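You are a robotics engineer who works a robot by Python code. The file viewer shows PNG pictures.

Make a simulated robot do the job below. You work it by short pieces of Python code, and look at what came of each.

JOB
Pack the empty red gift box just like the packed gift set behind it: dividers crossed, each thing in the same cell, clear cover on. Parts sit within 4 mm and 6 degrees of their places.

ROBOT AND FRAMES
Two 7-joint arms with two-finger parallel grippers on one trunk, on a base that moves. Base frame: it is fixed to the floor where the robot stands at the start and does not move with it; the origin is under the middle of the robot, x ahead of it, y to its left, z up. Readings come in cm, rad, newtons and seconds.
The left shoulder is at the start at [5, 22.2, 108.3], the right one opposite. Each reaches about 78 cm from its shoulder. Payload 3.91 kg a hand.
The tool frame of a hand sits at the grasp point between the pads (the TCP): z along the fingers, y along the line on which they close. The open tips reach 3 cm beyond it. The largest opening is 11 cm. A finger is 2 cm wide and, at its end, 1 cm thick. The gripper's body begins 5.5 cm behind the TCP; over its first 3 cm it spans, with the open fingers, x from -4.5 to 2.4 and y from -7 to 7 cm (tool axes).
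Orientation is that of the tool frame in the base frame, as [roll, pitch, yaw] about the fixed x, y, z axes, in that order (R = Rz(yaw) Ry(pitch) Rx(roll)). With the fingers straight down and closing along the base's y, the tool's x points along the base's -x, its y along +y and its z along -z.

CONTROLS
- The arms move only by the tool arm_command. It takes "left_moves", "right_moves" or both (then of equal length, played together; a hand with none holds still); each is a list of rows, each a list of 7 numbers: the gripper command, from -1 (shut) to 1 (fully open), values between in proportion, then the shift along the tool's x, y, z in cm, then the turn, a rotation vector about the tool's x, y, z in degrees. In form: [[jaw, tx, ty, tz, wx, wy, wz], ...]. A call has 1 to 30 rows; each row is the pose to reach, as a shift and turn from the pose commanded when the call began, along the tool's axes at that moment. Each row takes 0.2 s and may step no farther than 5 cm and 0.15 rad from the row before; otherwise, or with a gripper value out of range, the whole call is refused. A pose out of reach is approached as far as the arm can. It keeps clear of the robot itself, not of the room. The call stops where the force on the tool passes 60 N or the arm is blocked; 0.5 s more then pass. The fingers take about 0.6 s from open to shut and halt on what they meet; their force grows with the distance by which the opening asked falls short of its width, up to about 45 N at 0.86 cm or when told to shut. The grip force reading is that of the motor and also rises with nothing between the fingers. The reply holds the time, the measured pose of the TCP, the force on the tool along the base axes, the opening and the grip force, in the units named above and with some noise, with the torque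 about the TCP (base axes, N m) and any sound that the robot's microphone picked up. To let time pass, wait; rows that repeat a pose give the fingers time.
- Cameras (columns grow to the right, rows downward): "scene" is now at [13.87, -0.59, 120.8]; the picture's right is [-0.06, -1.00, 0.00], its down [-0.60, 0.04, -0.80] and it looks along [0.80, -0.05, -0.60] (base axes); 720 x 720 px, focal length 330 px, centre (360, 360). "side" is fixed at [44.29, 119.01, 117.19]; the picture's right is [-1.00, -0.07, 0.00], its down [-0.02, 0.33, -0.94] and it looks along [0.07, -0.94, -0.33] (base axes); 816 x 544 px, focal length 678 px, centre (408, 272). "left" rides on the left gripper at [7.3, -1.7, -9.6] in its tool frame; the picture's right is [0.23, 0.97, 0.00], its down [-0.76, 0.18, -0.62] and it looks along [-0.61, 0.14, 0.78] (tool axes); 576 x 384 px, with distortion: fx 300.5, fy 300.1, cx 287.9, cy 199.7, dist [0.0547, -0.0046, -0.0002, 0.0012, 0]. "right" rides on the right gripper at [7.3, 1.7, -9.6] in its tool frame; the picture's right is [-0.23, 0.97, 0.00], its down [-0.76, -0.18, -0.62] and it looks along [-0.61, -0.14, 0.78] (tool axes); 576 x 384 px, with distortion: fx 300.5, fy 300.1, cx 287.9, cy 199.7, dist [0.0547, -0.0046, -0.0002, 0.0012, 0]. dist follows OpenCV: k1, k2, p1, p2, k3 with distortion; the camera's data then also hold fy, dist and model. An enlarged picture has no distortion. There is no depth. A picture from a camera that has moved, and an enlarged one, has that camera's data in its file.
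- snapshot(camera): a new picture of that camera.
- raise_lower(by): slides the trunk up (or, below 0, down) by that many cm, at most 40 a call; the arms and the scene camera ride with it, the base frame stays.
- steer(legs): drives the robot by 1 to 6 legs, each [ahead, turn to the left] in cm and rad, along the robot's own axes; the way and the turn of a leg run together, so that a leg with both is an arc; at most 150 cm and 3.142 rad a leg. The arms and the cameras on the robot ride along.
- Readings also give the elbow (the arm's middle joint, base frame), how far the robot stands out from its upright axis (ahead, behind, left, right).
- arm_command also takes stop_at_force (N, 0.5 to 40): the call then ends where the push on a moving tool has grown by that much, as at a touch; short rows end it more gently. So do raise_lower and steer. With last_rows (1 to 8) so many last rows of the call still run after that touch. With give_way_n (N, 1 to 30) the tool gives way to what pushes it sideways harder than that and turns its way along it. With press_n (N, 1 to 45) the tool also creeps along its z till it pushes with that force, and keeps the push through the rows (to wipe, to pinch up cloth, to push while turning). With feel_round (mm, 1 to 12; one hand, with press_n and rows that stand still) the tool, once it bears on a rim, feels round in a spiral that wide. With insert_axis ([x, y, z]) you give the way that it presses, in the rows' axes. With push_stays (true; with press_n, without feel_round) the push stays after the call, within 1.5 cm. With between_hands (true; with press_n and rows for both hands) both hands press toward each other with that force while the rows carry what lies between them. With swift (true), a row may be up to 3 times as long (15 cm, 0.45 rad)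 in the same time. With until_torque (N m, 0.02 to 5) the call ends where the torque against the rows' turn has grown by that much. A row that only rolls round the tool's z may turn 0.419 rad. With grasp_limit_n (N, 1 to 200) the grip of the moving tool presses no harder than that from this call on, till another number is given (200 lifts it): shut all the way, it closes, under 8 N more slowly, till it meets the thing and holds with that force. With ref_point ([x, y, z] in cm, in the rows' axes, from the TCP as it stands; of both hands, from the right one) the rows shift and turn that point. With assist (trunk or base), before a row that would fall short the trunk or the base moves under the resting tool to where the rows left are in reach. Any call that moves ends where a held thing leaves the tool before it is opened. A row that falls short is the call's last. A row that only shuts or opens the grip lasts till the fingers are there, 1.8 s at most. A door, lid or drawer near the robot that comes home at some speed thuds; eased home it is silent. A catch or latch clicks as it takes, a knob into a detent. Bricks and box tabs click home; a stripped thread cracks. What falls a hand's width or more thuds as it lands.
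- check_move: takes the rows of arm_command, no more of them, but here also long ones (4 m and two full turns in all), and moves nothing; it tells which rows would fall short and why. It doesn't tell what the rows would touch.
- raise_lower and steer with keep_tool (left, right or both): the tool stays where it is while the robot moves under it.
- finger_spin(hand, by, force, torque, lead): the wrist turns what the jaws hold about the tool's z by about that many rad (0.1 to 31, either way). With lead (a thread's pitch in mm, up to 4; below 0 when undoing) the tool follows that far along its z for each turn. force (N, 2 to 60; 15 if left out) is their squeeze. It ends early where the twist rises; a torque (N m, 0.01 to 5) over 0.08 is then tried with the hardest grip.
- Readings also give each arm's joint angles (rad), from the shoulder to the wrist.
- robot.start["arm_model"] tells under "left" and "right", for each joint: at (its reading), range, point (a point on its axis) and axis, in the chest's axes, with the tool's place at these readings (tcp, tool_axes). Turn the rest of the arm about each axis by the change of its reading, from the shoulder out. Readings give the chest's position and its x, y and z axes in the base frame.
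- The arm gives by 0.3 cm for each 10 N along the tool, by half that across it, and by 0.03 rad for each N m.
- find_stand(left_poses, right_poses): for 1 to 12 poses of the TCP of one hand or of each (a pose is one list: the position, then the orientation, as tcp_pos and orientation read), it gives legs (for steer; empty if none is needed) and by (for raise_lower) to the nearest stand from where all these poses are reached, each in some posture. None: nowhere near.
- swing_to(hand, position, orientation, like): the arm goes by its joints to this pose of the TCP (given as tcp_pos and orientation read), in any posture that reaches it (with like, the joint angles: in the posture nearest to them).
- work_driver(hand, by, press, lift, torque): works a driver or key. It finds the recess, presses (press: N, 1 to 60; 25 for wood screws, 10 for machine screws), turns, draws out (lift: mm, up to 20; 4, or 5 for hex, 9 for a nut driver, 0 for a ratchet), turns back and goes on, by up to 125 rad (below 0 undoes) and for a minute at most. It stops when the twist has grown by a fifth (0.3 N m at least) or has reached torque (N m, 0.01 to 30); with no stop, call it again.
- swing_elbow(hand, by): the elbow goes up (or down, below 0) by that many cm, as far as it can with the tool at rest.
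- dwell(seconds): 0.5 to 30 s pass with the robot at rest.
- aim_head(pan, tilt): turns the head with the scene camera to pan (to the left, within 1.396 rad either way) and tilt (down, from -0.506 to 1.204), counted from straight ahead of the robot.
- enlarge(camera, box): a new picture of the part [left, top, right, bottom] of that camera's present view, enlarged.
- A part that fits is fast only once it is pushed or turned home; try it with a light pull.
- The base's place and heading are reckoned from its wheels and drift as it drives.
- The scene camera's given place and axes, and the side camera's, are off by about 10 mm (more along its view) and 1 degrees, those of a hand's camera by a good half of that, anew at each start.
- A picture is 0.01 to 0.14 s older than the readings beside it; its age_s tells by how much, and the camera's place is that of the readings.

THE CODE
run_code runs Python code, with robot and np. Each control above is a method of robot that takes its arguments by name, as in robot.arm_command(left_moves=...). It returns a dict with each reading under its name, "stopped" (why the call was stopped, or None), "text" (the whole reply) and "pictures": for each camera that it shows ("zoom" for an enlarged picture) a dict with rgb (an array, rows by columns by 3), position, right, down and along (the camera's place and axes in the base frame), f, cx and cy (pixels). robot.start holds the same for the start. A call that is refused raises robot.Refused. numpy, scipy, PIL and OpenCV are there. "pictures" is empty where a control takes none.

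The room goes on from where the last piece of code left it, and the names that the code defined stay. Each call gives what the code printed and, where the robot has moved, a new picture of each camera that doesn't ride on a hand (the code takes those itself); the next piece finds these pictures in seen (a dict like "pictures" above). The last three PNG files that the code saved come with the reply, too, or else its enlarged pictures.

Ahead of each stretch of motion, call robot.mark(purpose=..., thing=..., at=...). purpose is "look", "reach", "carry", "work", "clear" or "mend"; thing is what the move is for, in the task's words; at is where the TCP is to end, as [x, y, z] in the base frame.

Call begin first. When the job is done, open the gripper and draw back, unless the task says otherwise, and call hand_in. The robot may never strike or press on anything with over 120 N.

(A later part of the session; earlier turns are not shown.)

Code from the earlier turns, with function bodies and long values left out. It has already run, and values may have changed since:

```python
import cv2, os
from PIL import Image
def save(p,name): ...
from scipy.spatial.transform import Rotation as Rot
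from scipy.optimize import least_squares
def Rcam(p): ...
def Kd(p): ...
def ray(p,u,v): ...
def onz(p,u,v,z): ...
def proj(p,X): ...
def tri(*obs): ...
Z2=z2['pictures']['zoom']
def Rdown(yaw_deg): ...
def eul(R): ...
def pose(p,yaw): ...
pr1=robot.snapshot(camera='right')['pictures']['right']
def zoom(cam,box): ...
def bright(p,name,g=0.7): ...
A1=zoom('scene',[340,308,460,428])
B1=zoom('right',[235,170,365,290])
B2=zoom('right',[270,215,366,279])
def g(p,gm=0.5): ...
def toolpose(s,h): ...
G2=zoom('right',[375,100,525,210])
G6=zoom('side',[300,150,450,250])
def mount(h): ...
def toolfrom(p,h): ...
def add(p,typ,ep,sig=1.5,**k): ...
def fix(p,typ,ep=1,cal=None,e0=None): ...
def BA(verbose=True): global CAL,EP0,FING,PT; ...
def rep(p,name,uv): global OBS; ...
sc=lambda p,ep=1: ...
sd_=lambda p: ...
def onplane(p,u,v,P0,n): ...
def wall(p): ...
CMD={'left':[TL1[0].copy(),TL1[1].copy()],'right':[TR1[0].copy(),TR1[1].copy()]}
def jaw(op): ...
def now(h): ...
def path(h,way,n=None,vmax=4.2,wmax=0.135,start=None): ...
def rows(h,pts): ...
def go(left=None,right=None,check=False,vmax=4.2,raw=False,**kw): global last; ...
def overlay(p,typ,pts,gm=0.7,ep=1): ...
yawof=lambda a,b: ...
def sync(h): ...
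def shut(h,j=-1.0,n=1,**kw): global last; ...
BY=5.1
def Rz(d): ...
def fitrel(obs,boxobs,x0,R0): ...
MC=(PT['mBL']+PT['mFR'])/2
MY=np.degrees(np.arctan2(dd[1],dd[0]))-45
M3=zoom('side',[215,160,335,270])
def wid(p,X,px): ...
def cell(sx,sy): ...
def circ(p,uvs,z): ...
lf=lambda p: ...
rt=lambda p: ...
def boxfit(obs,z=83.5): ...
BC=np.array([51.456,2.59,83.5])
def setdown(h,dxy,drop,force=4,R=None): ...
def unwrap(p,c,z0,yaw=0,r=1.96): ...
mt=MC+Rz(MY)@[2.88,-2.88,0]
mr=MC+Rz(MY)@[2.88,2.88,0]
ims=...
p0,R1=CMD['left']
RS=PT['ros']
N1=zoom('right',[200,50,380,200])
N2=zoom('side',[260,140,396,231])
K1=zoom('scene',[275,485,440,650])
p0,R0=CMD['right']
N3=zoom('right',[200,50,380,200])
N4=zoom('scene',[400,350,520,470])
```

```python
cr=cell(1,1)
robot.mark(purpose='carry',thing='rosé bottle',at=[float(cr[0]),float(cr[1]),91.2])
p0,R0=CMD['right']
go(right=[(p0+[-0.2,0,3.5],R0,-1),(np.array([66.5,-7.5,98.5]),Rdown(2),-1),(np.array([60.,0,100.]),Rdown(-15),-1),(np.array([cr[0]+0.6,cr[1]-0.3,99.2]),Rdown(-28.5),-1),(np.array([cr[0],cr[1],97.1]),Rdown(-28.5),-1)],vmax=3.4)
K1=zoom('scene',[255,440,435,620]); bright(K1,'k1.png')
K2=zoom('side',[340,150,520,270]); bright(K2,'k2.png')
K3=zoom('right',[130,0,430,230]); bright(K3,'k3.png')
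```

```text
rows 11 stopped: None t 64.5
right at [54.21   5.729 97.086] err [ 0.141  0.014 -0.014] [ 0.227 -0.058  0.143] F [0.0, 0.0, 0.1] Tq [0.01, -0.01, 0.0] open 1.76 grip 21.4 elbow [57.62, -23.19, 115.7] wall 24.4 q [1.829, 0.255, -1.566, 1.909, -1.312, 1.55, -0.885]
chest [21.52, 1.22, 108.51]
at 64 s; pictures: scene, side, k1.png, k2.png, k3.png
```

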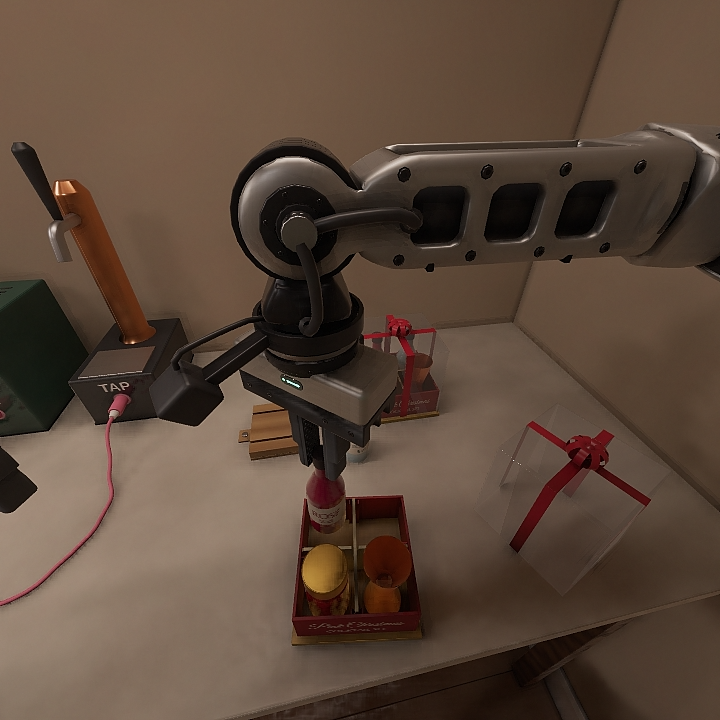

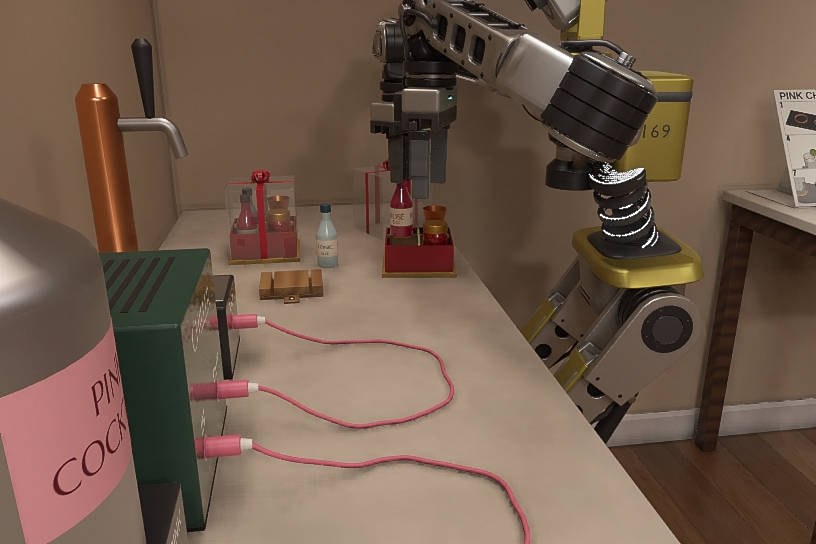

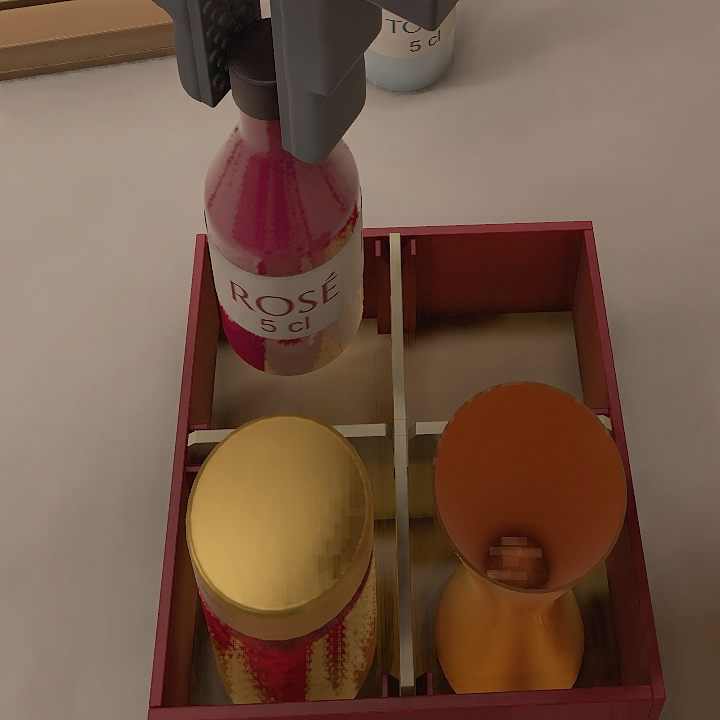

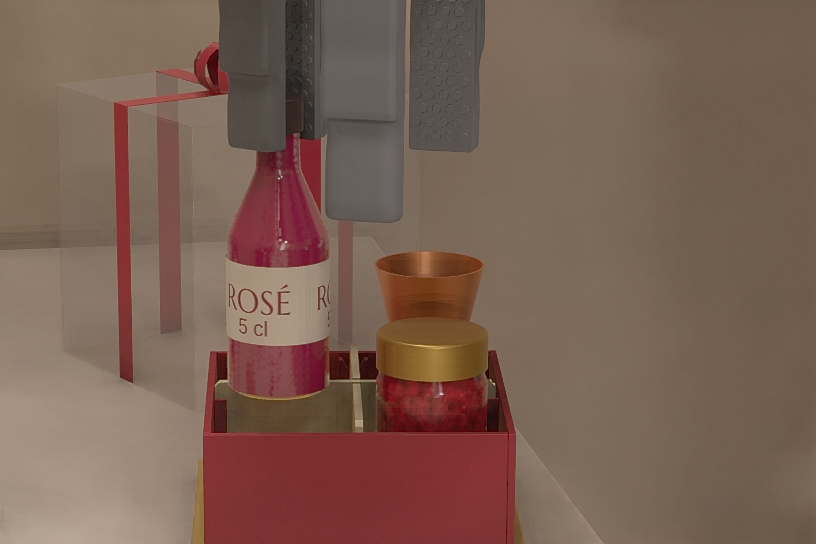

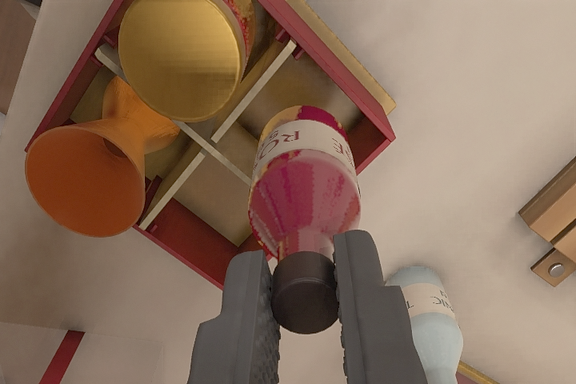

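```python
def axisfit(ps,sl,pd,dl):
    """ps: scene pic with silhouette (uL,uR,v); pd: side pic likewise. Returns xy of a vertical axis."""
    def plane(p,uL,uR,v):
        o,a=ray(p,uL,v); _,b=ray(p,uR,v); m=a+b; n=np.array([-m[1],m[0]]); n/=np.linalg.norm(n); return n,n@o[:2]
    n1,d1=plane(ps,*sl); n2,d2=plane(pd,*dl); return np.r_[np.linalg.solve([n1,n2],[d1,d2]),0]
bs=boxfit([(sc(K1),'BL',196,234),(sc(K1),'BR',592,221),(sc(K1),'FR',666,697)])
for sl,dl in [((204,361,195),(226,331,255)),((216,364,300),(228,330,380))]:
    X=axisfit(sc(K1),sl,sd_(K2),dl); print(X,Rz(BY).T@(X-BC))
print('bottom',onplane(sd_(K2),279,383,X,np.array([0,1.,0])))
```

```text
box [51.459  2.606  5.215] res [ 0.6 -0.1 -0.8 -0.9  0.2  0.7]
[54.213  5.725  0.   ] [  3.025   2.878 -83.5  ]
[54.209  5.802  0.   ] [  3.028   2.954 -83.5  ]
bottom [54.21   5.802 84.651]
at 64 s; pictures: none, as the robot has not moved
```

```python
setdown('right',(-0.15,-0.04),5.85,force=3.5)
K1=zoom('scene',[255,440,435,620]); Image.fromarray(overlay(K1,'scene',['BL','BR',cell(1,1)+[0,0,6.5]])).save('k1.png')
K2=zoom('side',[340,170,520,290]); Image.fromarray(overlay(K2,'side',[cell(1,1)+[0,0,6.5],cell(1,1)+[0,0,1]])).save('k2.png')
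```

```text
rows 17 stopped: stopped in row 16 (right hand): the force on the tool changed by as much as was asked; the commanded pose now lies on the row's line, as far along as the tool got t 68.1
right at [53.934  5.659 91.208] err [ 0.012 -0.002  0.308] [ 0.237 -0.086  0.026] F [-0.3, -0.9, 0.7] Tq [-0.05, 0.01, 0.0] open 1.76 grip 21.7 elbow [58.21, -23.0, 112.98] wall 24.4 q [1.731, 0.251, -1.662, 1.946, -1.445, 1.464, -0.857]
chest [21.53, 1.22, 108.51]
BL 196.7 234.1; BR 592.5 221.1;
at 68 s; pictures: scene, side, k1.png, k2.png
```

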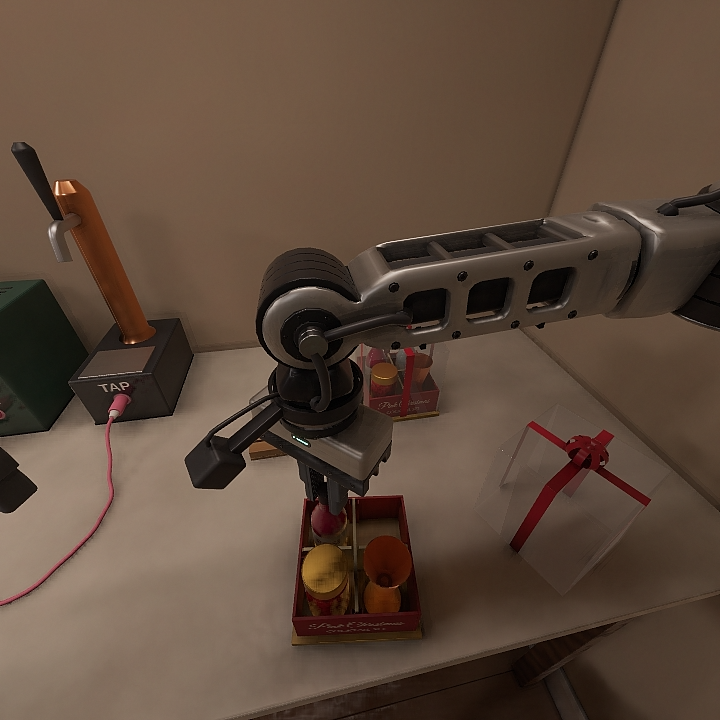

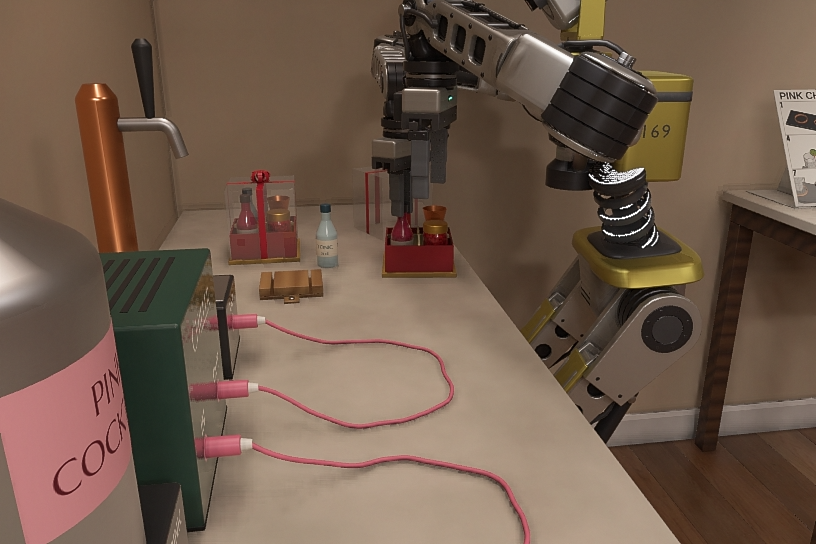

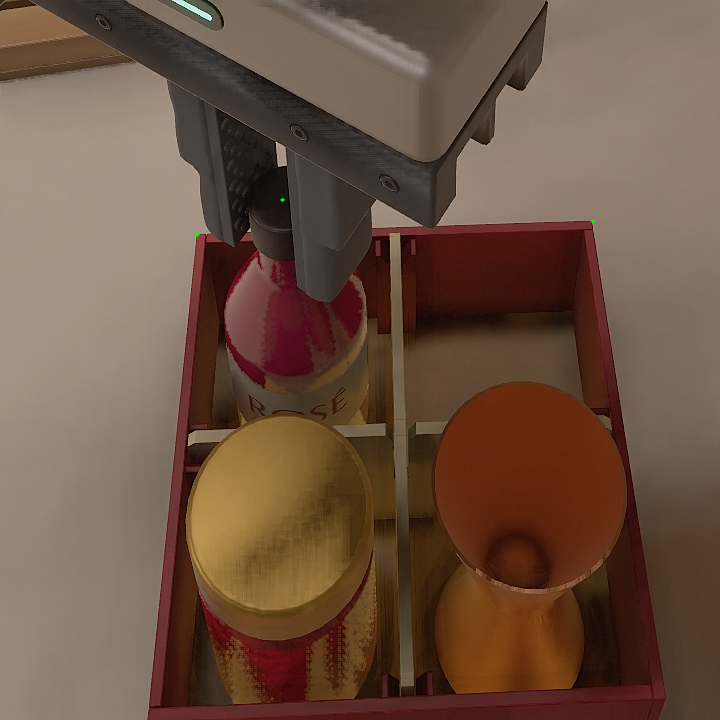

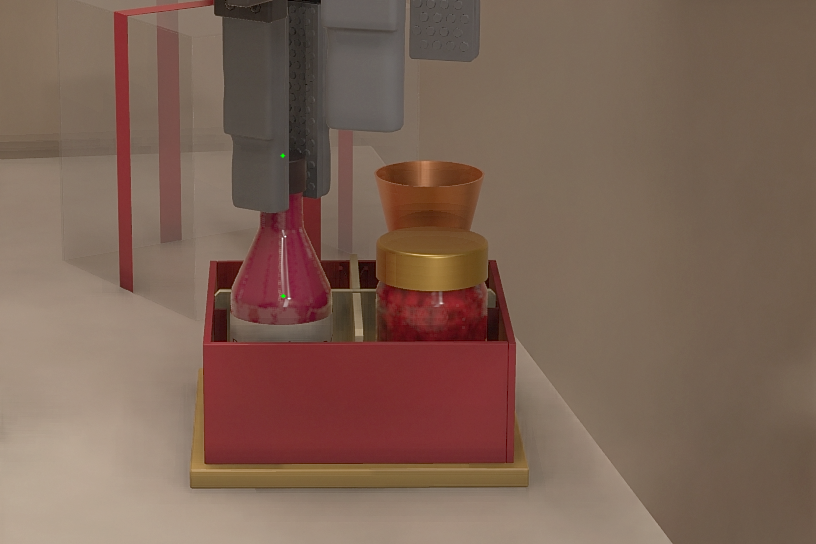

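```python
p0,R1=CMD['right']
robot.mark(purpose='clear',thing='rosé bottle',at=[float(p0[0]),float(p0[1]),95.0])
go(right=[(p0,R1,jaw(2.9)),(p0,R1,jaw(3.1)),(p0+[0,0,1.5],R1,jaw(3.3)),(p0+[0,0,3.8],R1,jaw(3.6))],raw=True)
TN=PT['ton']
robot.mark(purpose='reach',thing='tonic bottle',at=[float(TN[0]),float(TN[1]),90.4])
go(right=[(np.array([61.,4.6,96.3]),Rdown(-17),jaw(4.0)),(np.array([TN[0]-0.05,TN[1],93.8]),Rdown(-8),jaw(4.0))])
N1=zoom('right',[200,50,380,200]); Image.fromarray(overlay(N1,'right',['ton'])).save('n1.png')
N2=zoom('side',[260,160,396,251]); Image.fromarray(overlay(N2,'side',['ton'])).save('n2.png')
K1=zoom('scene',[275,475,450,650]); Image.fromarray(overlay(K1,'scene',['FL','FR','BL','BR',cell(1,1)+[0,0,6.5]])).save('k1.png')
```

```text
rows 4 stopped: None t 69.6
right at [54.021  5.659 95.151] err [ 0.098 -0.002  0.057] [ 0.253 -0.026  0.098] F [-0.3, -0.2, 0.5] Tq [-0.01, 0.0, 0.03] open 3.57 grip 0.2 elbow [57.96, -22.9, 114.7] wall 24.6 q [1.791, 0.257, -1.59, 1.93, -1.36, 1.527, -0.871]
chest [21.54, 1.22, 108.51]
rows 4 stopped: None t 71.0
right at [67.911  3.552 93.949] err [0.153 0.017 0.149] [-0.04   0.104 -0.296] F [0.6, -0.1, -0.8] Tq [0.0, -0.03, 0.0] open 4.03 grip 0.0 elbow [58.04, -23.5, 112.0] wall 24.0 q [1.7, 0.279, -1.606, 1.47, -1.443, 1.585, -1.702]
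chest [21.52, 1.23, 108.51]
ton 285.8 239.0; 
ton 393.5 266.6; 
FL 70.9 600.0; FR 603.1 574.7; BL 120.3 97.0; BR 527.3 83.6;
at 71 s; pictures: scene, side, n1.png, n2.png, k1.png
```

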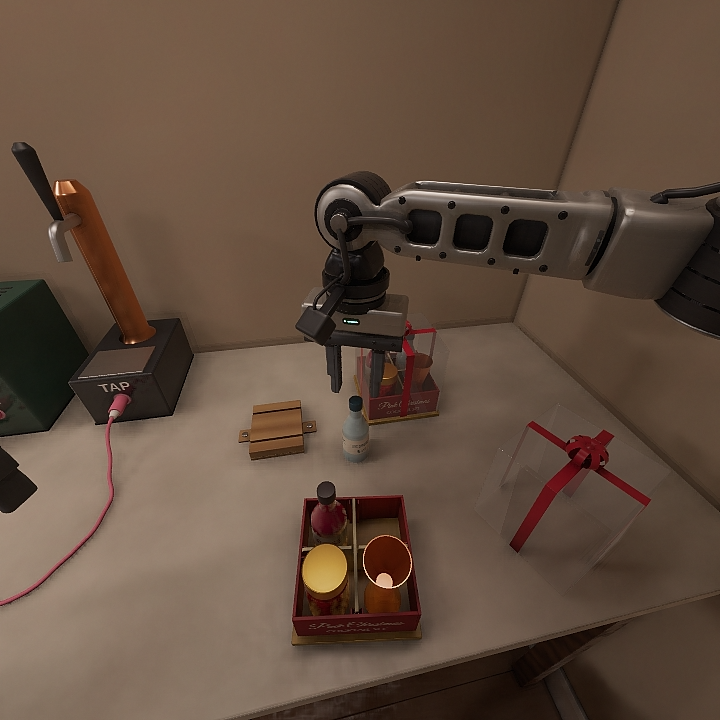

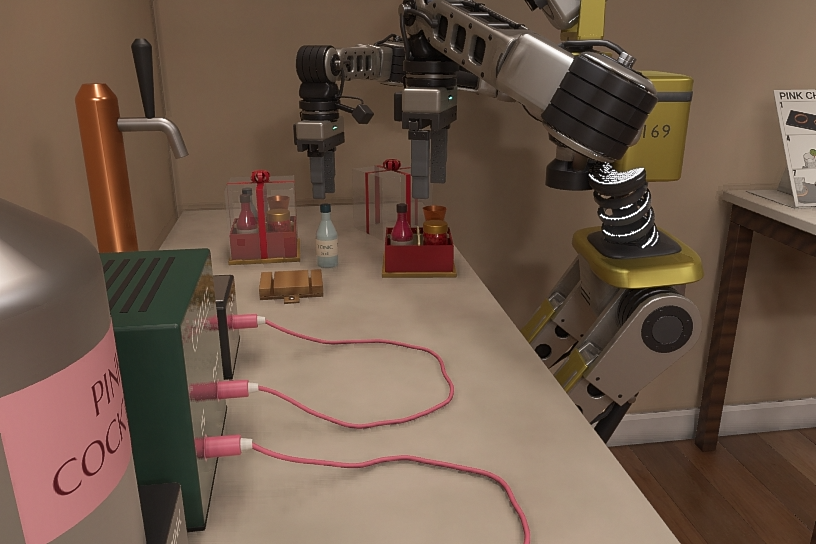

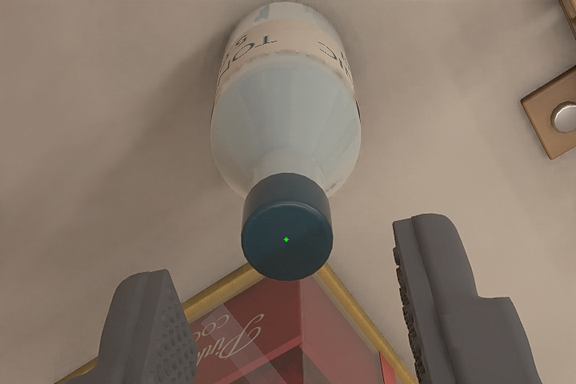

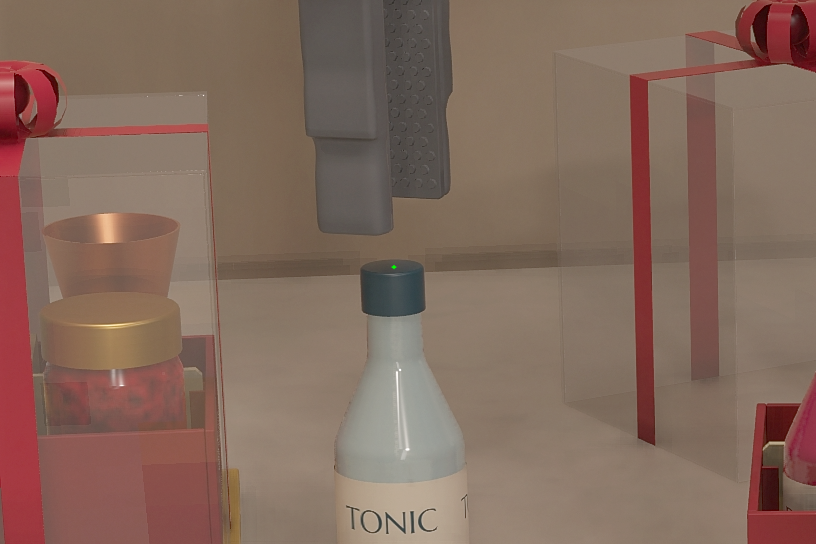

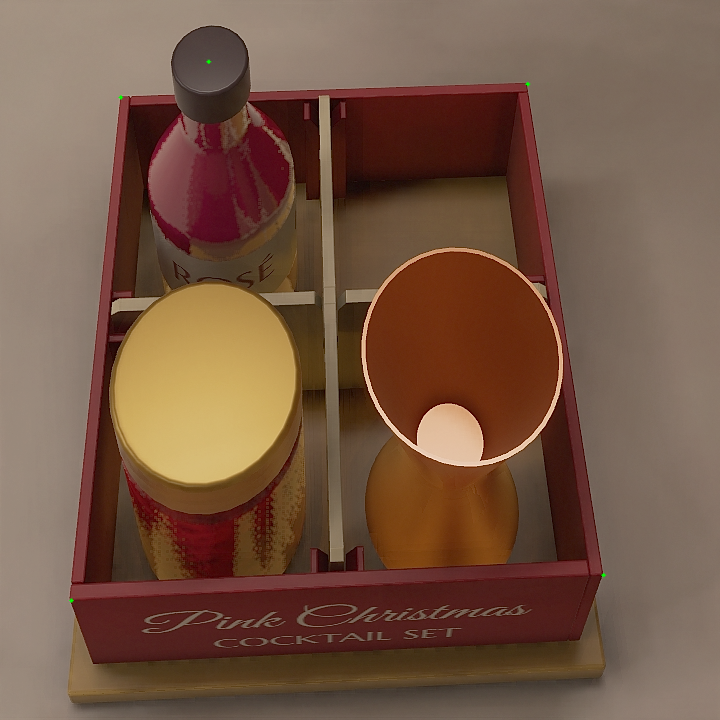

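```python
CMD['right'][0]=CMD['right'][0]+[0.13,0.0,0.08]
p0,R0=CMD['right']
go(right=[(np.array([TN[0],TN[1],90.45]),R0,jaw(3.0))],vmax=2.0)
s_=shut('right',grasp_limit_n=25)
assert 1.5<s_['right_opening']<2.0
ct=cell(1,-1)
robot.mark(purpose='carry',thing='tonic bottle',at=[float(ct[0]),float(ct[1]),91.2])
p0,R0=CMD['right']
go(right=[(p0+[-0.2,0,3.5],R0,-1),(np.array([64.5,1.6,98.7]),Rdown(-15),-1),(np.array([59.5,0,99.6]),Rdown(-23),-1),(np.array([ct[0]+0.6,ct[1],98.9]),Rdown(-29.5),-1),(np.array([ct[0],ct[1],97.1]),Rdown(-29.5),-1)],vmax=3.2)
K1=zoom('scene',[275,440,455,620]); bright(K1,'k1.png')
K2=zoom('side',[340,150,520,270]); bright(K2,'k2.png')
K3=zoom('right',[130,0,430,230]); bright(K3,'k3.png')
```

```text
rows 2 stopped: None t 71.8
right at [67.771  3.568 90.244] err [-0.037  0.033 -0.206] [ 0.12  -0.076 -0.304] F [-0.1, -0.9, -0.2] Tq [0.02, 0.0, 0.01] open 2.94 grip 0.0 elbow [58.56, -23.42, 110.38] wall 23.9 q [1.644, 0.283, -1.641, 1.491, -1.497, 1.525, -1.688]
chest [21.54, 1.22, 108.51]
stopped None open 1.82 grip 21.9 F [0.3, 0.3, -0.3] Tq [0.01, 0.02, 0.02] [67.766  3.563 90.243]
rows 8 stopped: None t 74.9
right at [54.504 -0.033 97.039] err [-0.077 -0.01  -0.061] [ 0.286 -0.143 -0.119] F [-0.8, -1.1, -0.8] Tq [-0.03, 0.02, -0.01] open 1.78 grip 21.9 elbow [56.6, -29.16, 115.57] wall 18.8 q [1.827, 0.456, -1.564, 2.061, -1.314, 1.564, -0.913]
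chest [21.57, 1.14, 108.54]
at 75 s; pictures: scene, side, k1.png, k2.png, k3.png
```

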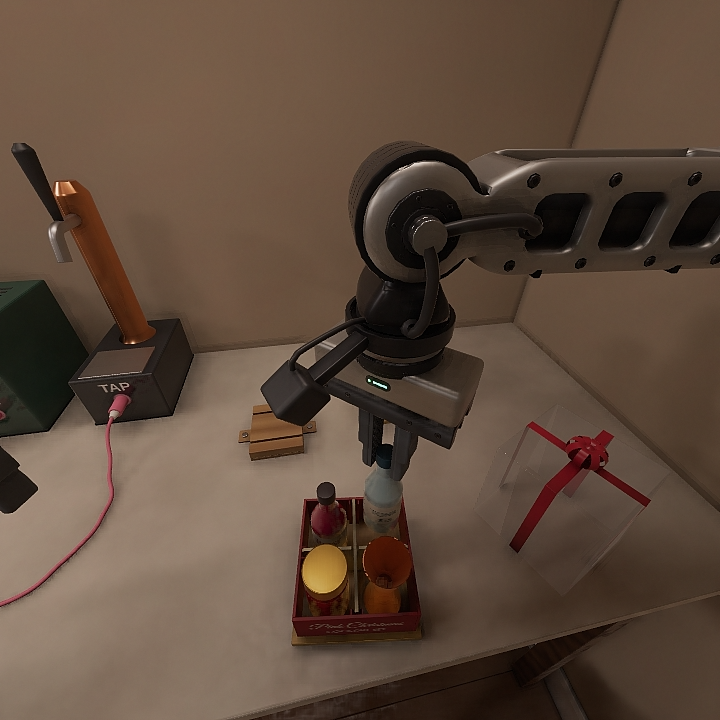

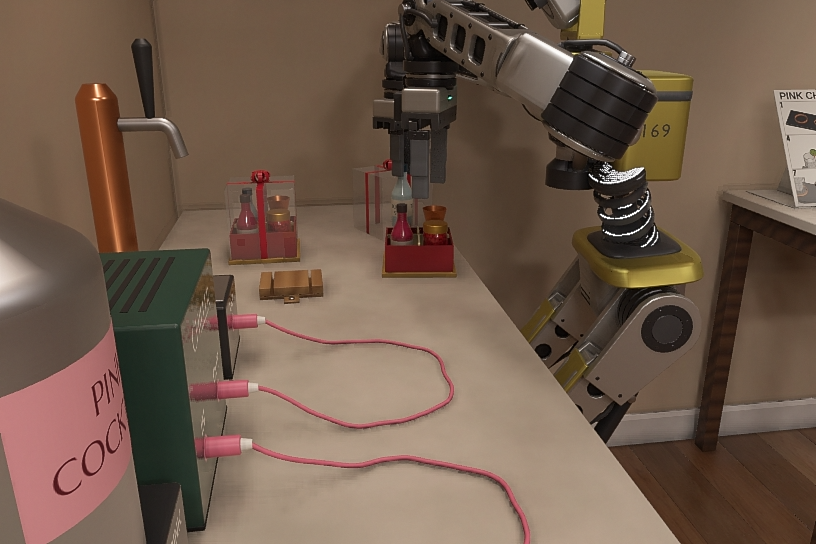

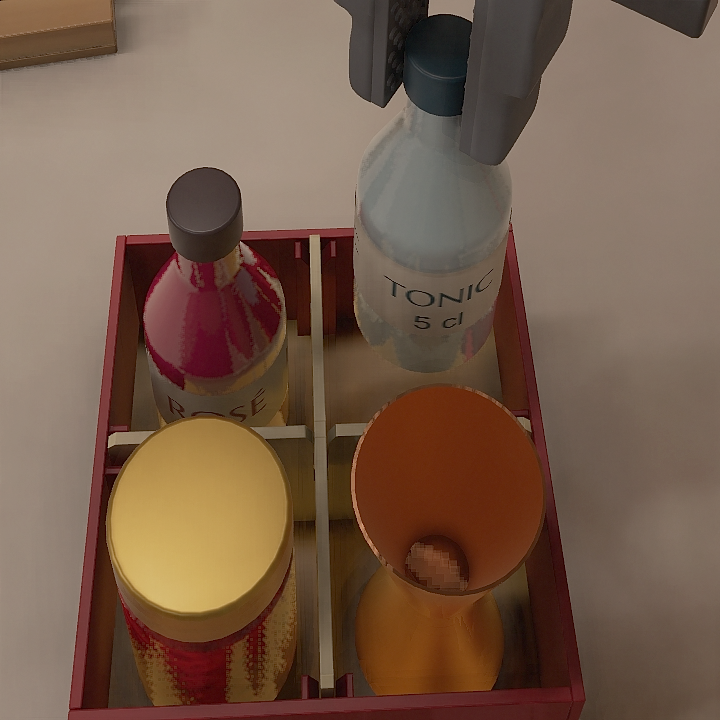

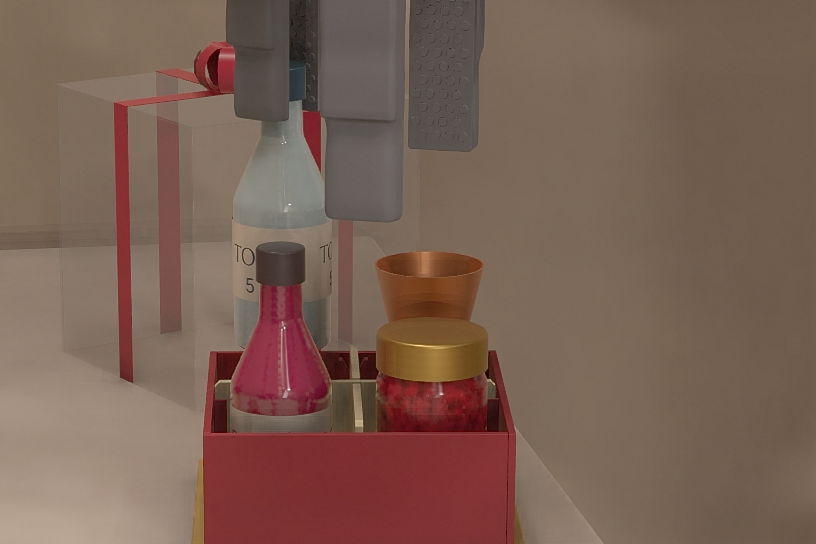

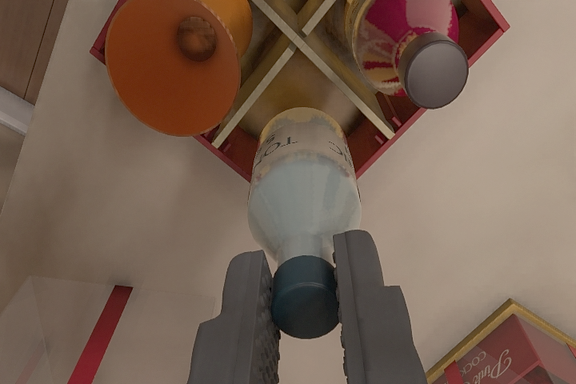

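```python
bs=boxfit([(sc(K1),'BL',116,236),(sc(K1),'FR',585,699)])
offs=[]
for sl,dl in [((355,513,200),(232,332,230)),((354,499,300),(235,330,335))]:
    X=axisfit(sc(K1),sl,sd_(K2),dl); o_=Rz(BY).T@(X-BC); offs.append(o_[:2]); print(X,o_)
d=np.array([2.88,-2.88])-np.mean(offs,0); print(d); assert np.abs(d).max()<0.35
setdown('right',d,5.95,force=3.5)
K1=zoom('scene',[275,440,455,620]); Image.fromarray(overlay(K1,'scene',['BL','BR',cell(1,-1)+[0,0,6.5]])).save('k1.png')
K2=zoom('side',[340,170,520,290]); Image.fromarray(overlay(K2,'side',[cell(1,-1)+[0,0,6.5]])).save('k2.png')
K5=zoom('scene',[545,405,635,495]); bright(K5,'k5.png',0.55)
```

```text
box [51.458  2.622  5.275] res [-0.2 -0.3  0.2  0.1]
[54.597 -0.063  0.   ] [  2.893  -2.922 -83.5  ]
[54.599 -0.105  0.   ] [  2.891  -2.964 -83.5  ]
[-0.012  0.063]
rows 17 stopped: stopped in row 16 (right hand): the force on the tool changed by as much as was asked; the commanded pose now lies on the row's line, as far along as the tool got t 78.6
right at [54.591  0.14  91.141] err [0.028 0.101 0.341] [ 0.283 -0.166 -0.081] F [0.4, -0.5, 0.0] Tq [-0.04, -0.02, 0.0] open 1.78 grip 22.4 elbow [57.27, -28.5, 112.69] wall 19.3 q [1.719, 0.45, -1.66, 2.093, -1.471, 1.48, -0.888]
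chest [21.55, 1.14, 108.54]
BL 116.9 235.6; BR 512.3 222.6;
at 79 s; pictures: scene, side, k1.png, k2.png, k5.png
```

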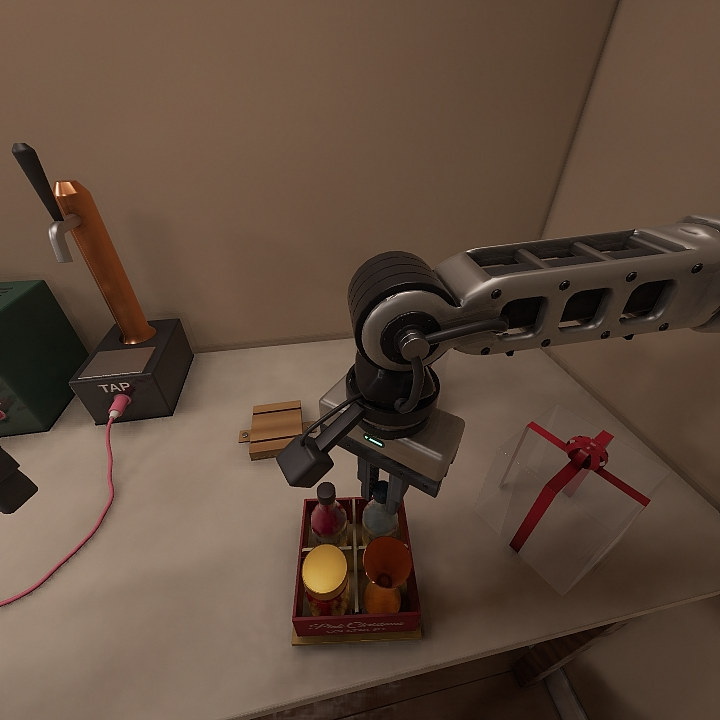

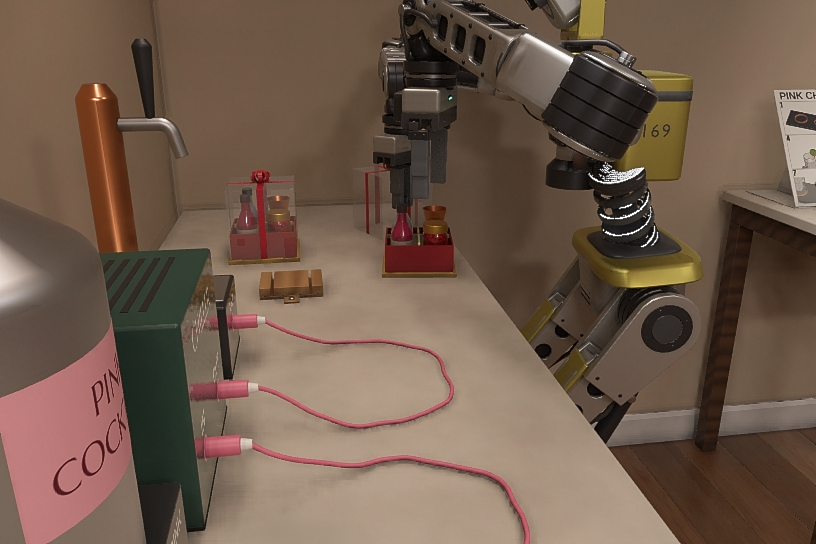

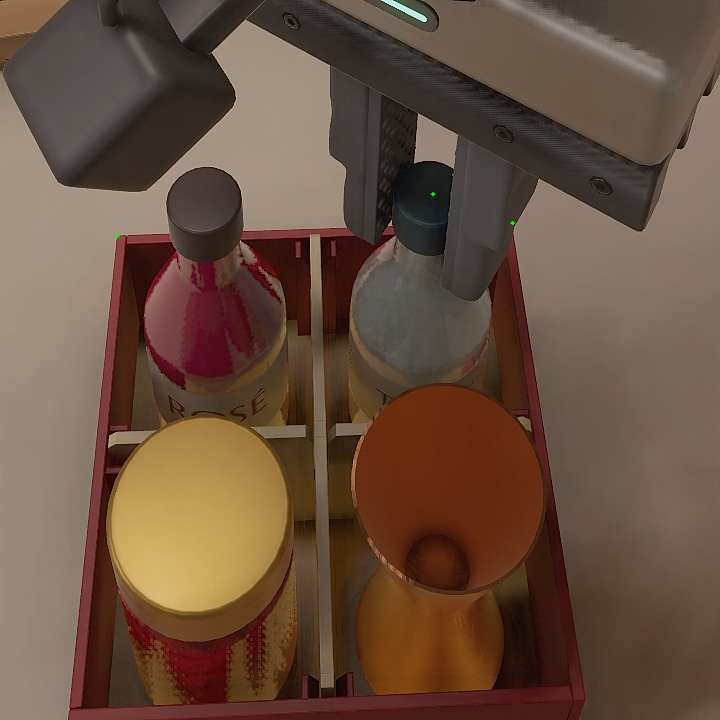

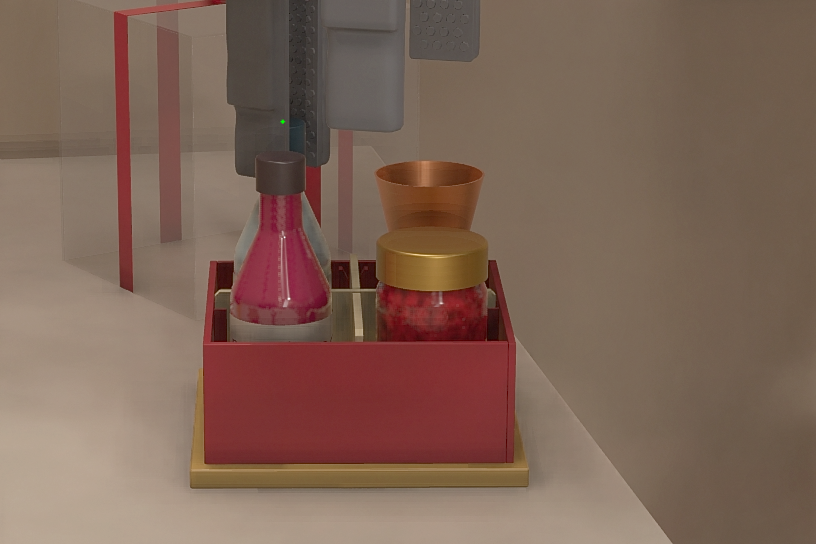

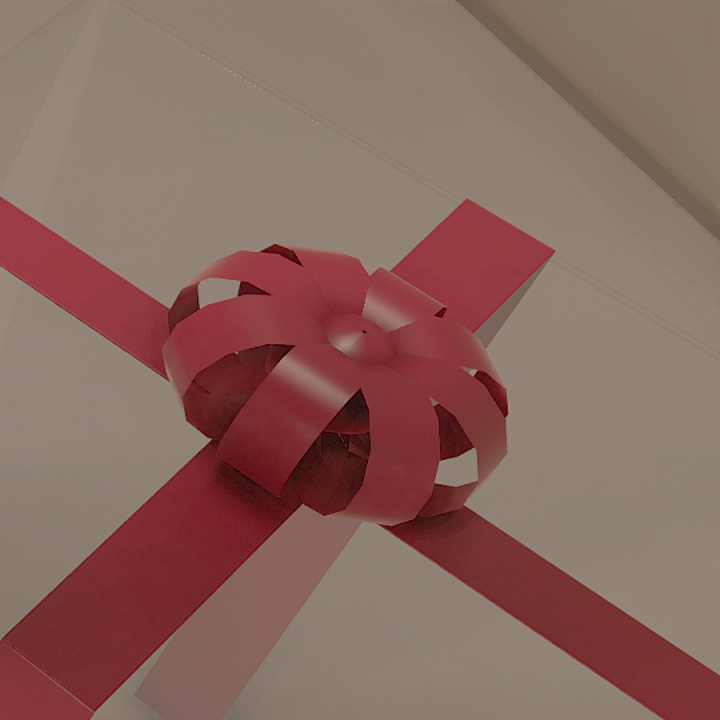

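```python
AM=robot.start['arm_model']
def FK(h,q,s):
    m=AM[h]; R=np.eye(3); t=np.zeros(3); pts=[]
    for i in range(7):
        a=np.array(m['axis'][i]); a=a/np.linalg.norm(a); p=np.array(m['point'][i]); pts.append(R@p+t)
        Ri=Rot.from_rotvec(a*(q[i]-m['at'][i])).as_matrix(); t=t+R@(p-Ri@p); R=R@Ri
    C=np.array(s['chest axes']).T; c=np.array(s['chest position'])
    return C@(R@np.array(m['tcp'])+t)+c, C@R@np.array(m['tool_axes']).T, np.array([C@p+c for p in pts])
q0=np.array(last['right_joint angles']); p,R,J=FK('right',q0,last); print(p,last['right_tcp_pos'],J[3],last['right_elbow'])
def IK(h,p,R,ez,q0,s):
    lo,hi=np.array(AM[h]['range']).T
    def res(q):
        a,B,J=FK(h,q,s); return np.r_[a-p,30*Rot.from_matrix(B@R.T).as_rotvec(),0.3*(J[3][2]-ez)]
    r=least_squares(res,q0,bounds=(lo,hi)); return r.x,np.abs(r.fun).max()
CC=(PT['Pa']+PT['Pb']+PT['Qa']+PT['Qb']+PT['Ra']+PT['Rb']+PT['Ta']+PT['Tb'])/8; CY=38.24; print(CC)
for yaw in (CY,CY-45):
  for ez in (114,122,126,129,132):
    q,e_=IK('right',np.array([CC[0],CC[1],97.5]),Rdown(yaw),ez,q0,last); J=FK('right',q,last)[2]; print(yaw,ez,q,round(e_,3),J[3],'wall',round(wall(J[3]),1))
for yaw in (CY-33.1,CY-45-33.1):
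  for z_,ez in ((107.5,122),(107.5,130),(95,125),(95,114)):
    q,e_=IK('right',np.array([BC[0],BC[1],z_]),Rdown(yaw),ez,q0,last); J=FK('right',q,last)[2]; print(yaw,z_,ez,q,round(e_,3),J[3],'wall',round(wall(J[3]),1))
print('bow width',wid(sd_(G6),CC,100),'bow top',onplane(sd_(G6),500,53,CC,np.array([0,1.,0])))
```

```text
[54.51   0.079 91.147] [54.35, 0.18, 91.2] [ 57.27  -28.638 112.447] [57.27, -28.5, 112.69]
[ 58.598 -21.124  90.867]
38.24 114 [ 2.028  1.176 -1.792  2.174 -1.313  1.64  -2.715] 0.0 [ 43.69  -45.726 114.   ] wall 5.7
38.24 122 [ 2.585  1.013 -2.459  2.174 -1.154  1.35  -2.817] 0.0 [ 41.593 -43.804 122.   ] wall 8.1
38.24 126 [ 2.663  0.941 -2.566  2.171 -1.101  1.278 -2.849] 0.567 [ 41.239 -42.656 124.11 ] wall 9.3
38.24 129 [ 2.663  0.923 -2.566  2.167 -1.091  1.273 -2.848] 1.361 [ 41.392 -42.317 124.464] wall 9.6
38.24 132 [ 2.663  0.907 -2.566  2.163 -1.081  1.268 -2.846] 2.159 [ 41.529 -41.986 124.803] wall 9.9
-6.759999999999998 114 [ 2.028  1.176 -1.792  2.174 -1.313  1.64  -1.93 ] 0.0 [ 43.694 -45.724 114.   ] wall 5.7
-6.759999999999998 122 [ 2.585  1.013 -2.459  2.174 -1.154  1.35  -2.031] 0.0 [ 41.597 -43.802 122.   ] wall 8.1
-6.759999999999998 126 [ 2.663  0.941 -2.566  2.171 -1.101  1.278 -2.064] 0.566 [ 41.243 -42.652 124.112] wall 9.3
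-6.759999999999998 129 [ 2.663  0.923 -2.566  2.166 -1.091  1.273 -2.062] 1.36 [ 41.395 -42.314 124.466] wall 9.6
-6.759999999999998 132 [ 2.663  0.907 -2.566  2.163 -1.081  1.268 -2.061] 2.159 [ 41.532 -41.983 124.804] wall 9.9
5.140000000000001 107.5 122 [ 2.048  0.338 -1.418  1.918 -1.038  1.692 -1.477] 0.0 [ 54.951 -25.713 122.   ] wall 22.6
5.140000000000001 107.5 130 [ 2.426  0.322 -1.809  1.918 -0.781  1.4   -1.703] 0.0 [ 48.83  -25.947 130.   ] wall 23.8
5.140000000000001 95 125 [ 2.195  0.271 -1.942  2.096 -1.101  1.147 -1.518] 0.0 [ 53.475 -24.027 125.   ] wall 24.5
5.140000000000001 95 114 [ 1.761  0.345 -1.547  2.096 -1.372  1.557 -1.374] 0.0 [ 57.728 -25.592 114.   ] wall 22.0
-39.86 107.5 122 [ 2.048  0.338 -1.418  1.918 -1.038  1.692 -0.692] 0.0 [ 54.95  -25.717 122.   ] wall 22.6
-39.86 107.5 130 [ 2.426  0.322 -1.809  1.918 -0.781  1.4   -0.918] 0.0 [ 48.829 -25.95  130.   ] wall 23.8
-39.86 95 125 [ 2.195  0.271 -1.942  2.096 -1.101  1.147 -0.733] 0.0 [ 53.475 -24.03  125.   ] wall 24.5
-39.86 95 114 [ 1.761  0.345 -1.547  2.096 -1.372  1.557 -0.588] 0.0 [ 57.727 -25.596 114.   ] wall 22.0
bow width 3.8288954205169716 bow top [ 58.598 -21.124  92.967]
at 79 s; pictures: none, as the robot has not moved
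```

```python
p0,R1=CMD['right']
robot.mark(purpose='clear',thing='tonic bottle',at=[float(p0[0]),float(p0[1]),98.5])
go(right=[(p0,R1,jaw(2.9)),(p0,R1,jaw(3.1)),(p0+[0,0,1.5],R1,jaw(3.3)),(p0+[0,0,4.3],R1,jaw(3.8)),(p0+[0,0,7.3],R1,jaw(5))],raw=True)
robot.mark(purpose='reach',thing='clear cover',at=[float(CC[0]),float(CC[1]),94.2])
last=robot.steer(legs=[[-16,-0.1]],keep_tool='right'); print(last['text'])
sync('right');sync('left'); print(CMD)
K1=zoom('scene',[270,370,400,500]); Image.fromarray(overlay(K1,'scene',['FL','FR','BL','BR'])).save('k1.png')
```

```text
rows 5 stopped: None t 80.2
right at [54.534 -0.101 98.493] err [-0.029 -0.14   0.022] [ 0.34  -0.131  0.016] F [0.6, 0.1, 0.7] Tq [0.04, -0.01, 0.03] open 5.02 grip 0.1 elbow [56.48, -28.68, 115.9] wall 19.3 q [1.838, 0.457, -1.524, 2.049, -1.288, 1.6, -0.918]
chest [21.55, 1.14, 108.54]
t: 84.1
left_tcp_pos: [35.21, 27.23, 101.27]
left_orientation: [3.136, 0.003, 2.861]
left_contact_force: [-0.3, 0.9, 0.3]
left_ft_torque: [0.0, 0.0, -0.02]
left_opening: 8.99
left_grip_force: 0.0
left_joint angles: [1.765, 1.272, -1.292, 2.302, 1.929, -1.871, 0.81]
left_elbow: [20.63, 50.43, 111.14]
right_tcp_pos: [54.85, -0.06, 98.43]
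right_orientation: [-3.14, -0.002, 2.616]
right_contact_force: [-0.2, -0.1, -0.2]
right_ft_torque: [0.03, -0.01, 0.03]
right_opening: 5.02
right_grip_force: 0.1
right_joint angles: [1.782, 0.164, -1.585, 1.248, -1.377, 1.656, -1.52]
right_elbow: [40.04, -24.56, 114.26]
trunk travel left (down, up): [-32.6, 15.6]
robot x, y, heading: [5.53, 0.22, 0.005]
stands out: [53.9, 29.3, 56.5, 31.2]
chest position: [5.78, 0.3, 108.43]
chest axes: [[1.0, 0.0034, -0.0002], [-0.0034, 1.0, -0.0001], [0.0002, 0.0001, 1.0]]
head pan, tilt: [-0.059, 0.648]
{'left': [array([ 35.344,  27.167, 101.165]), array([[-0.961,  0.276,  0.005],
       [ 0.276,  0.961,  0.004],
       [-0.004,  0.005, -1.   ]])], 'right': [array([54.871, -0.208, 98.406]), array([[-0.865,  0.503, -0.003],
       [ 0.503,  0.865, -0.   ],
       [ 0.002, -0.002, -1.   ]])]}
FL 49.8 576.4; FR 557.9 515.7; BL 70.6 209.3; BR 489.7 169.6;
at 84 s; pictures: scene, side, k1.png
```

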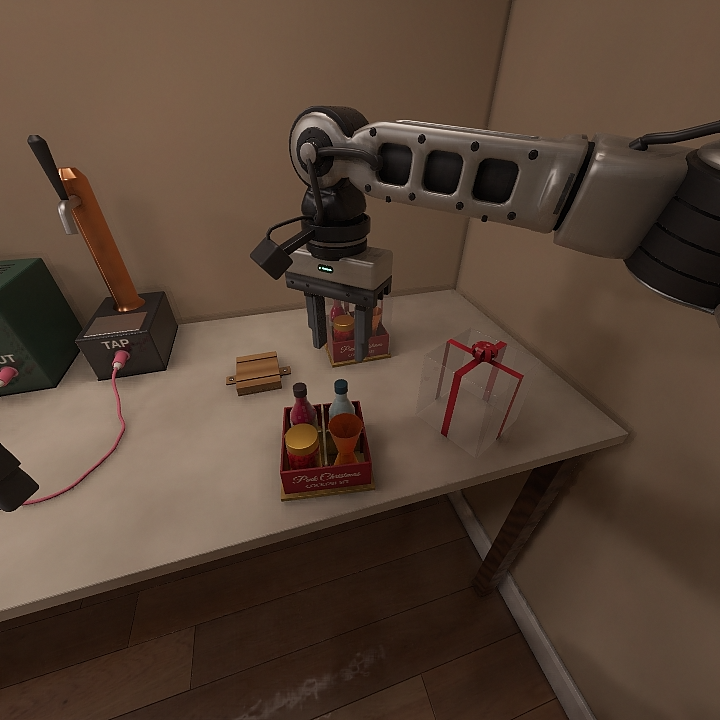

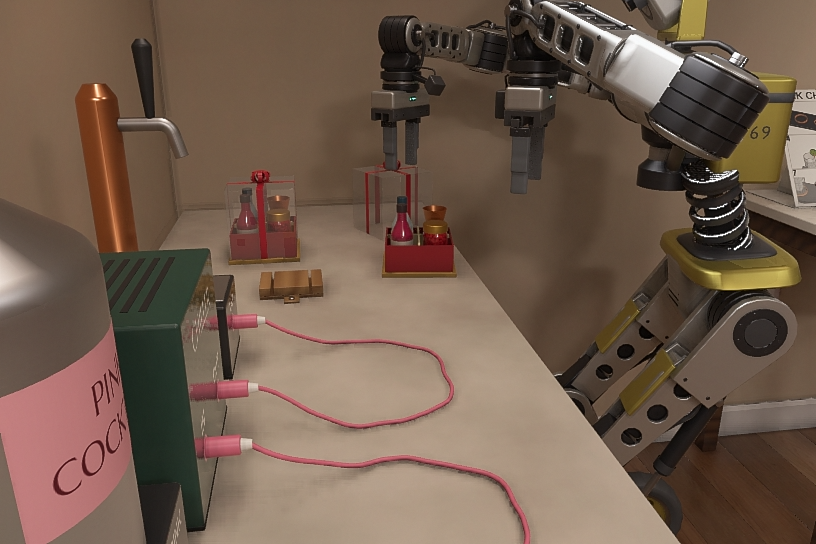

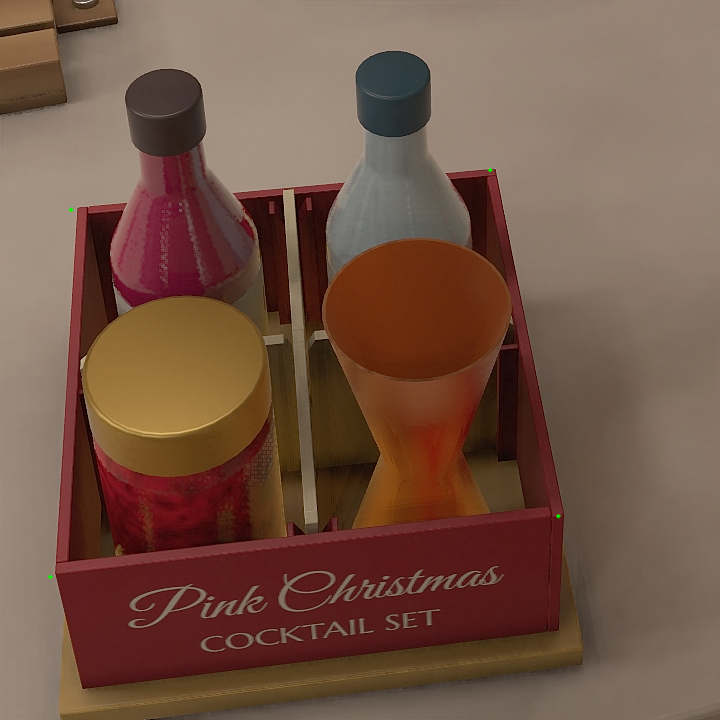

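```python
bs=boxfit([(sc(K1),'FL',56,575),(sc(K1),'FR',563,514),(sc(K1),'BL',77,208),(sc(K1),'BR',494,169)])
B2c=np.r_[bs[:2],83.5]; BY2=bs[2]
for n,uv,z_ in [('rose',(164,95),90.0),('tonic',(393,76),90.0),('jar',(175,363),86.6),('jigger',(418,308),87.88)]:
    print(n,Rz(BY2).T@(onz(sc(K1),*uv,z_)-B2c))
K2=zoom('side',[350,185,486,276]); Image.fromarray(overlay(K2,'side',['FL','BL']+[cell(1,1)+[0,0,6.5],cell(1,-1)+[0,0,6.5],cell(-1,1)+[0,0,3.1],cell(-1,-1)+[0,0,4.38]])).save('k2.png')
K5=zoom('scene',[410,325,550,465]); Image.fromarray(overlay(K5,'scene',['Pa','Pb','Pa0','Pb0','Qa','Qb','Ra','Rb','Ta','Tb'],0.55)).save('k5.png')
K3=zoom('right',[190,0,440,170]); Image.fromarray(overlay(K3,'right',['FL','FR','BL','BR'])).save('k3.png')
```

```text
box [51.481  2.447  5.115] res [-0.6 -0.4  1.   0.6 -0.6 -0.   0.1 -0.6]
rose [2.85  2.794 6.5  ]
tonic [ 2.806 -2.852  6.5  ]
jar [-2.726  2.87   3.1  ]
jigger [-2.955 -2.818  4.38 ]
FL 622.7 362.5; BL 210.2 363.6; 
Pa 225.0 244.3; Pb 258.8 264.1; Pa0 152.4 556.9; Pb0 182.1 577.9; Qa 182.4 84.6; Qb 204.3 70.1; Ra 459.5 81.0; Rb 494.2 98.1; Ta 578.1 259.9; Tb 554.8 277.6; 
FL 195.9 -399.4; FR -51.6 47.5; BL 501.7 8.2; BR 234.7 284.3;
at 84 s; pictures: k2.png, k5.png, k3.png
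```

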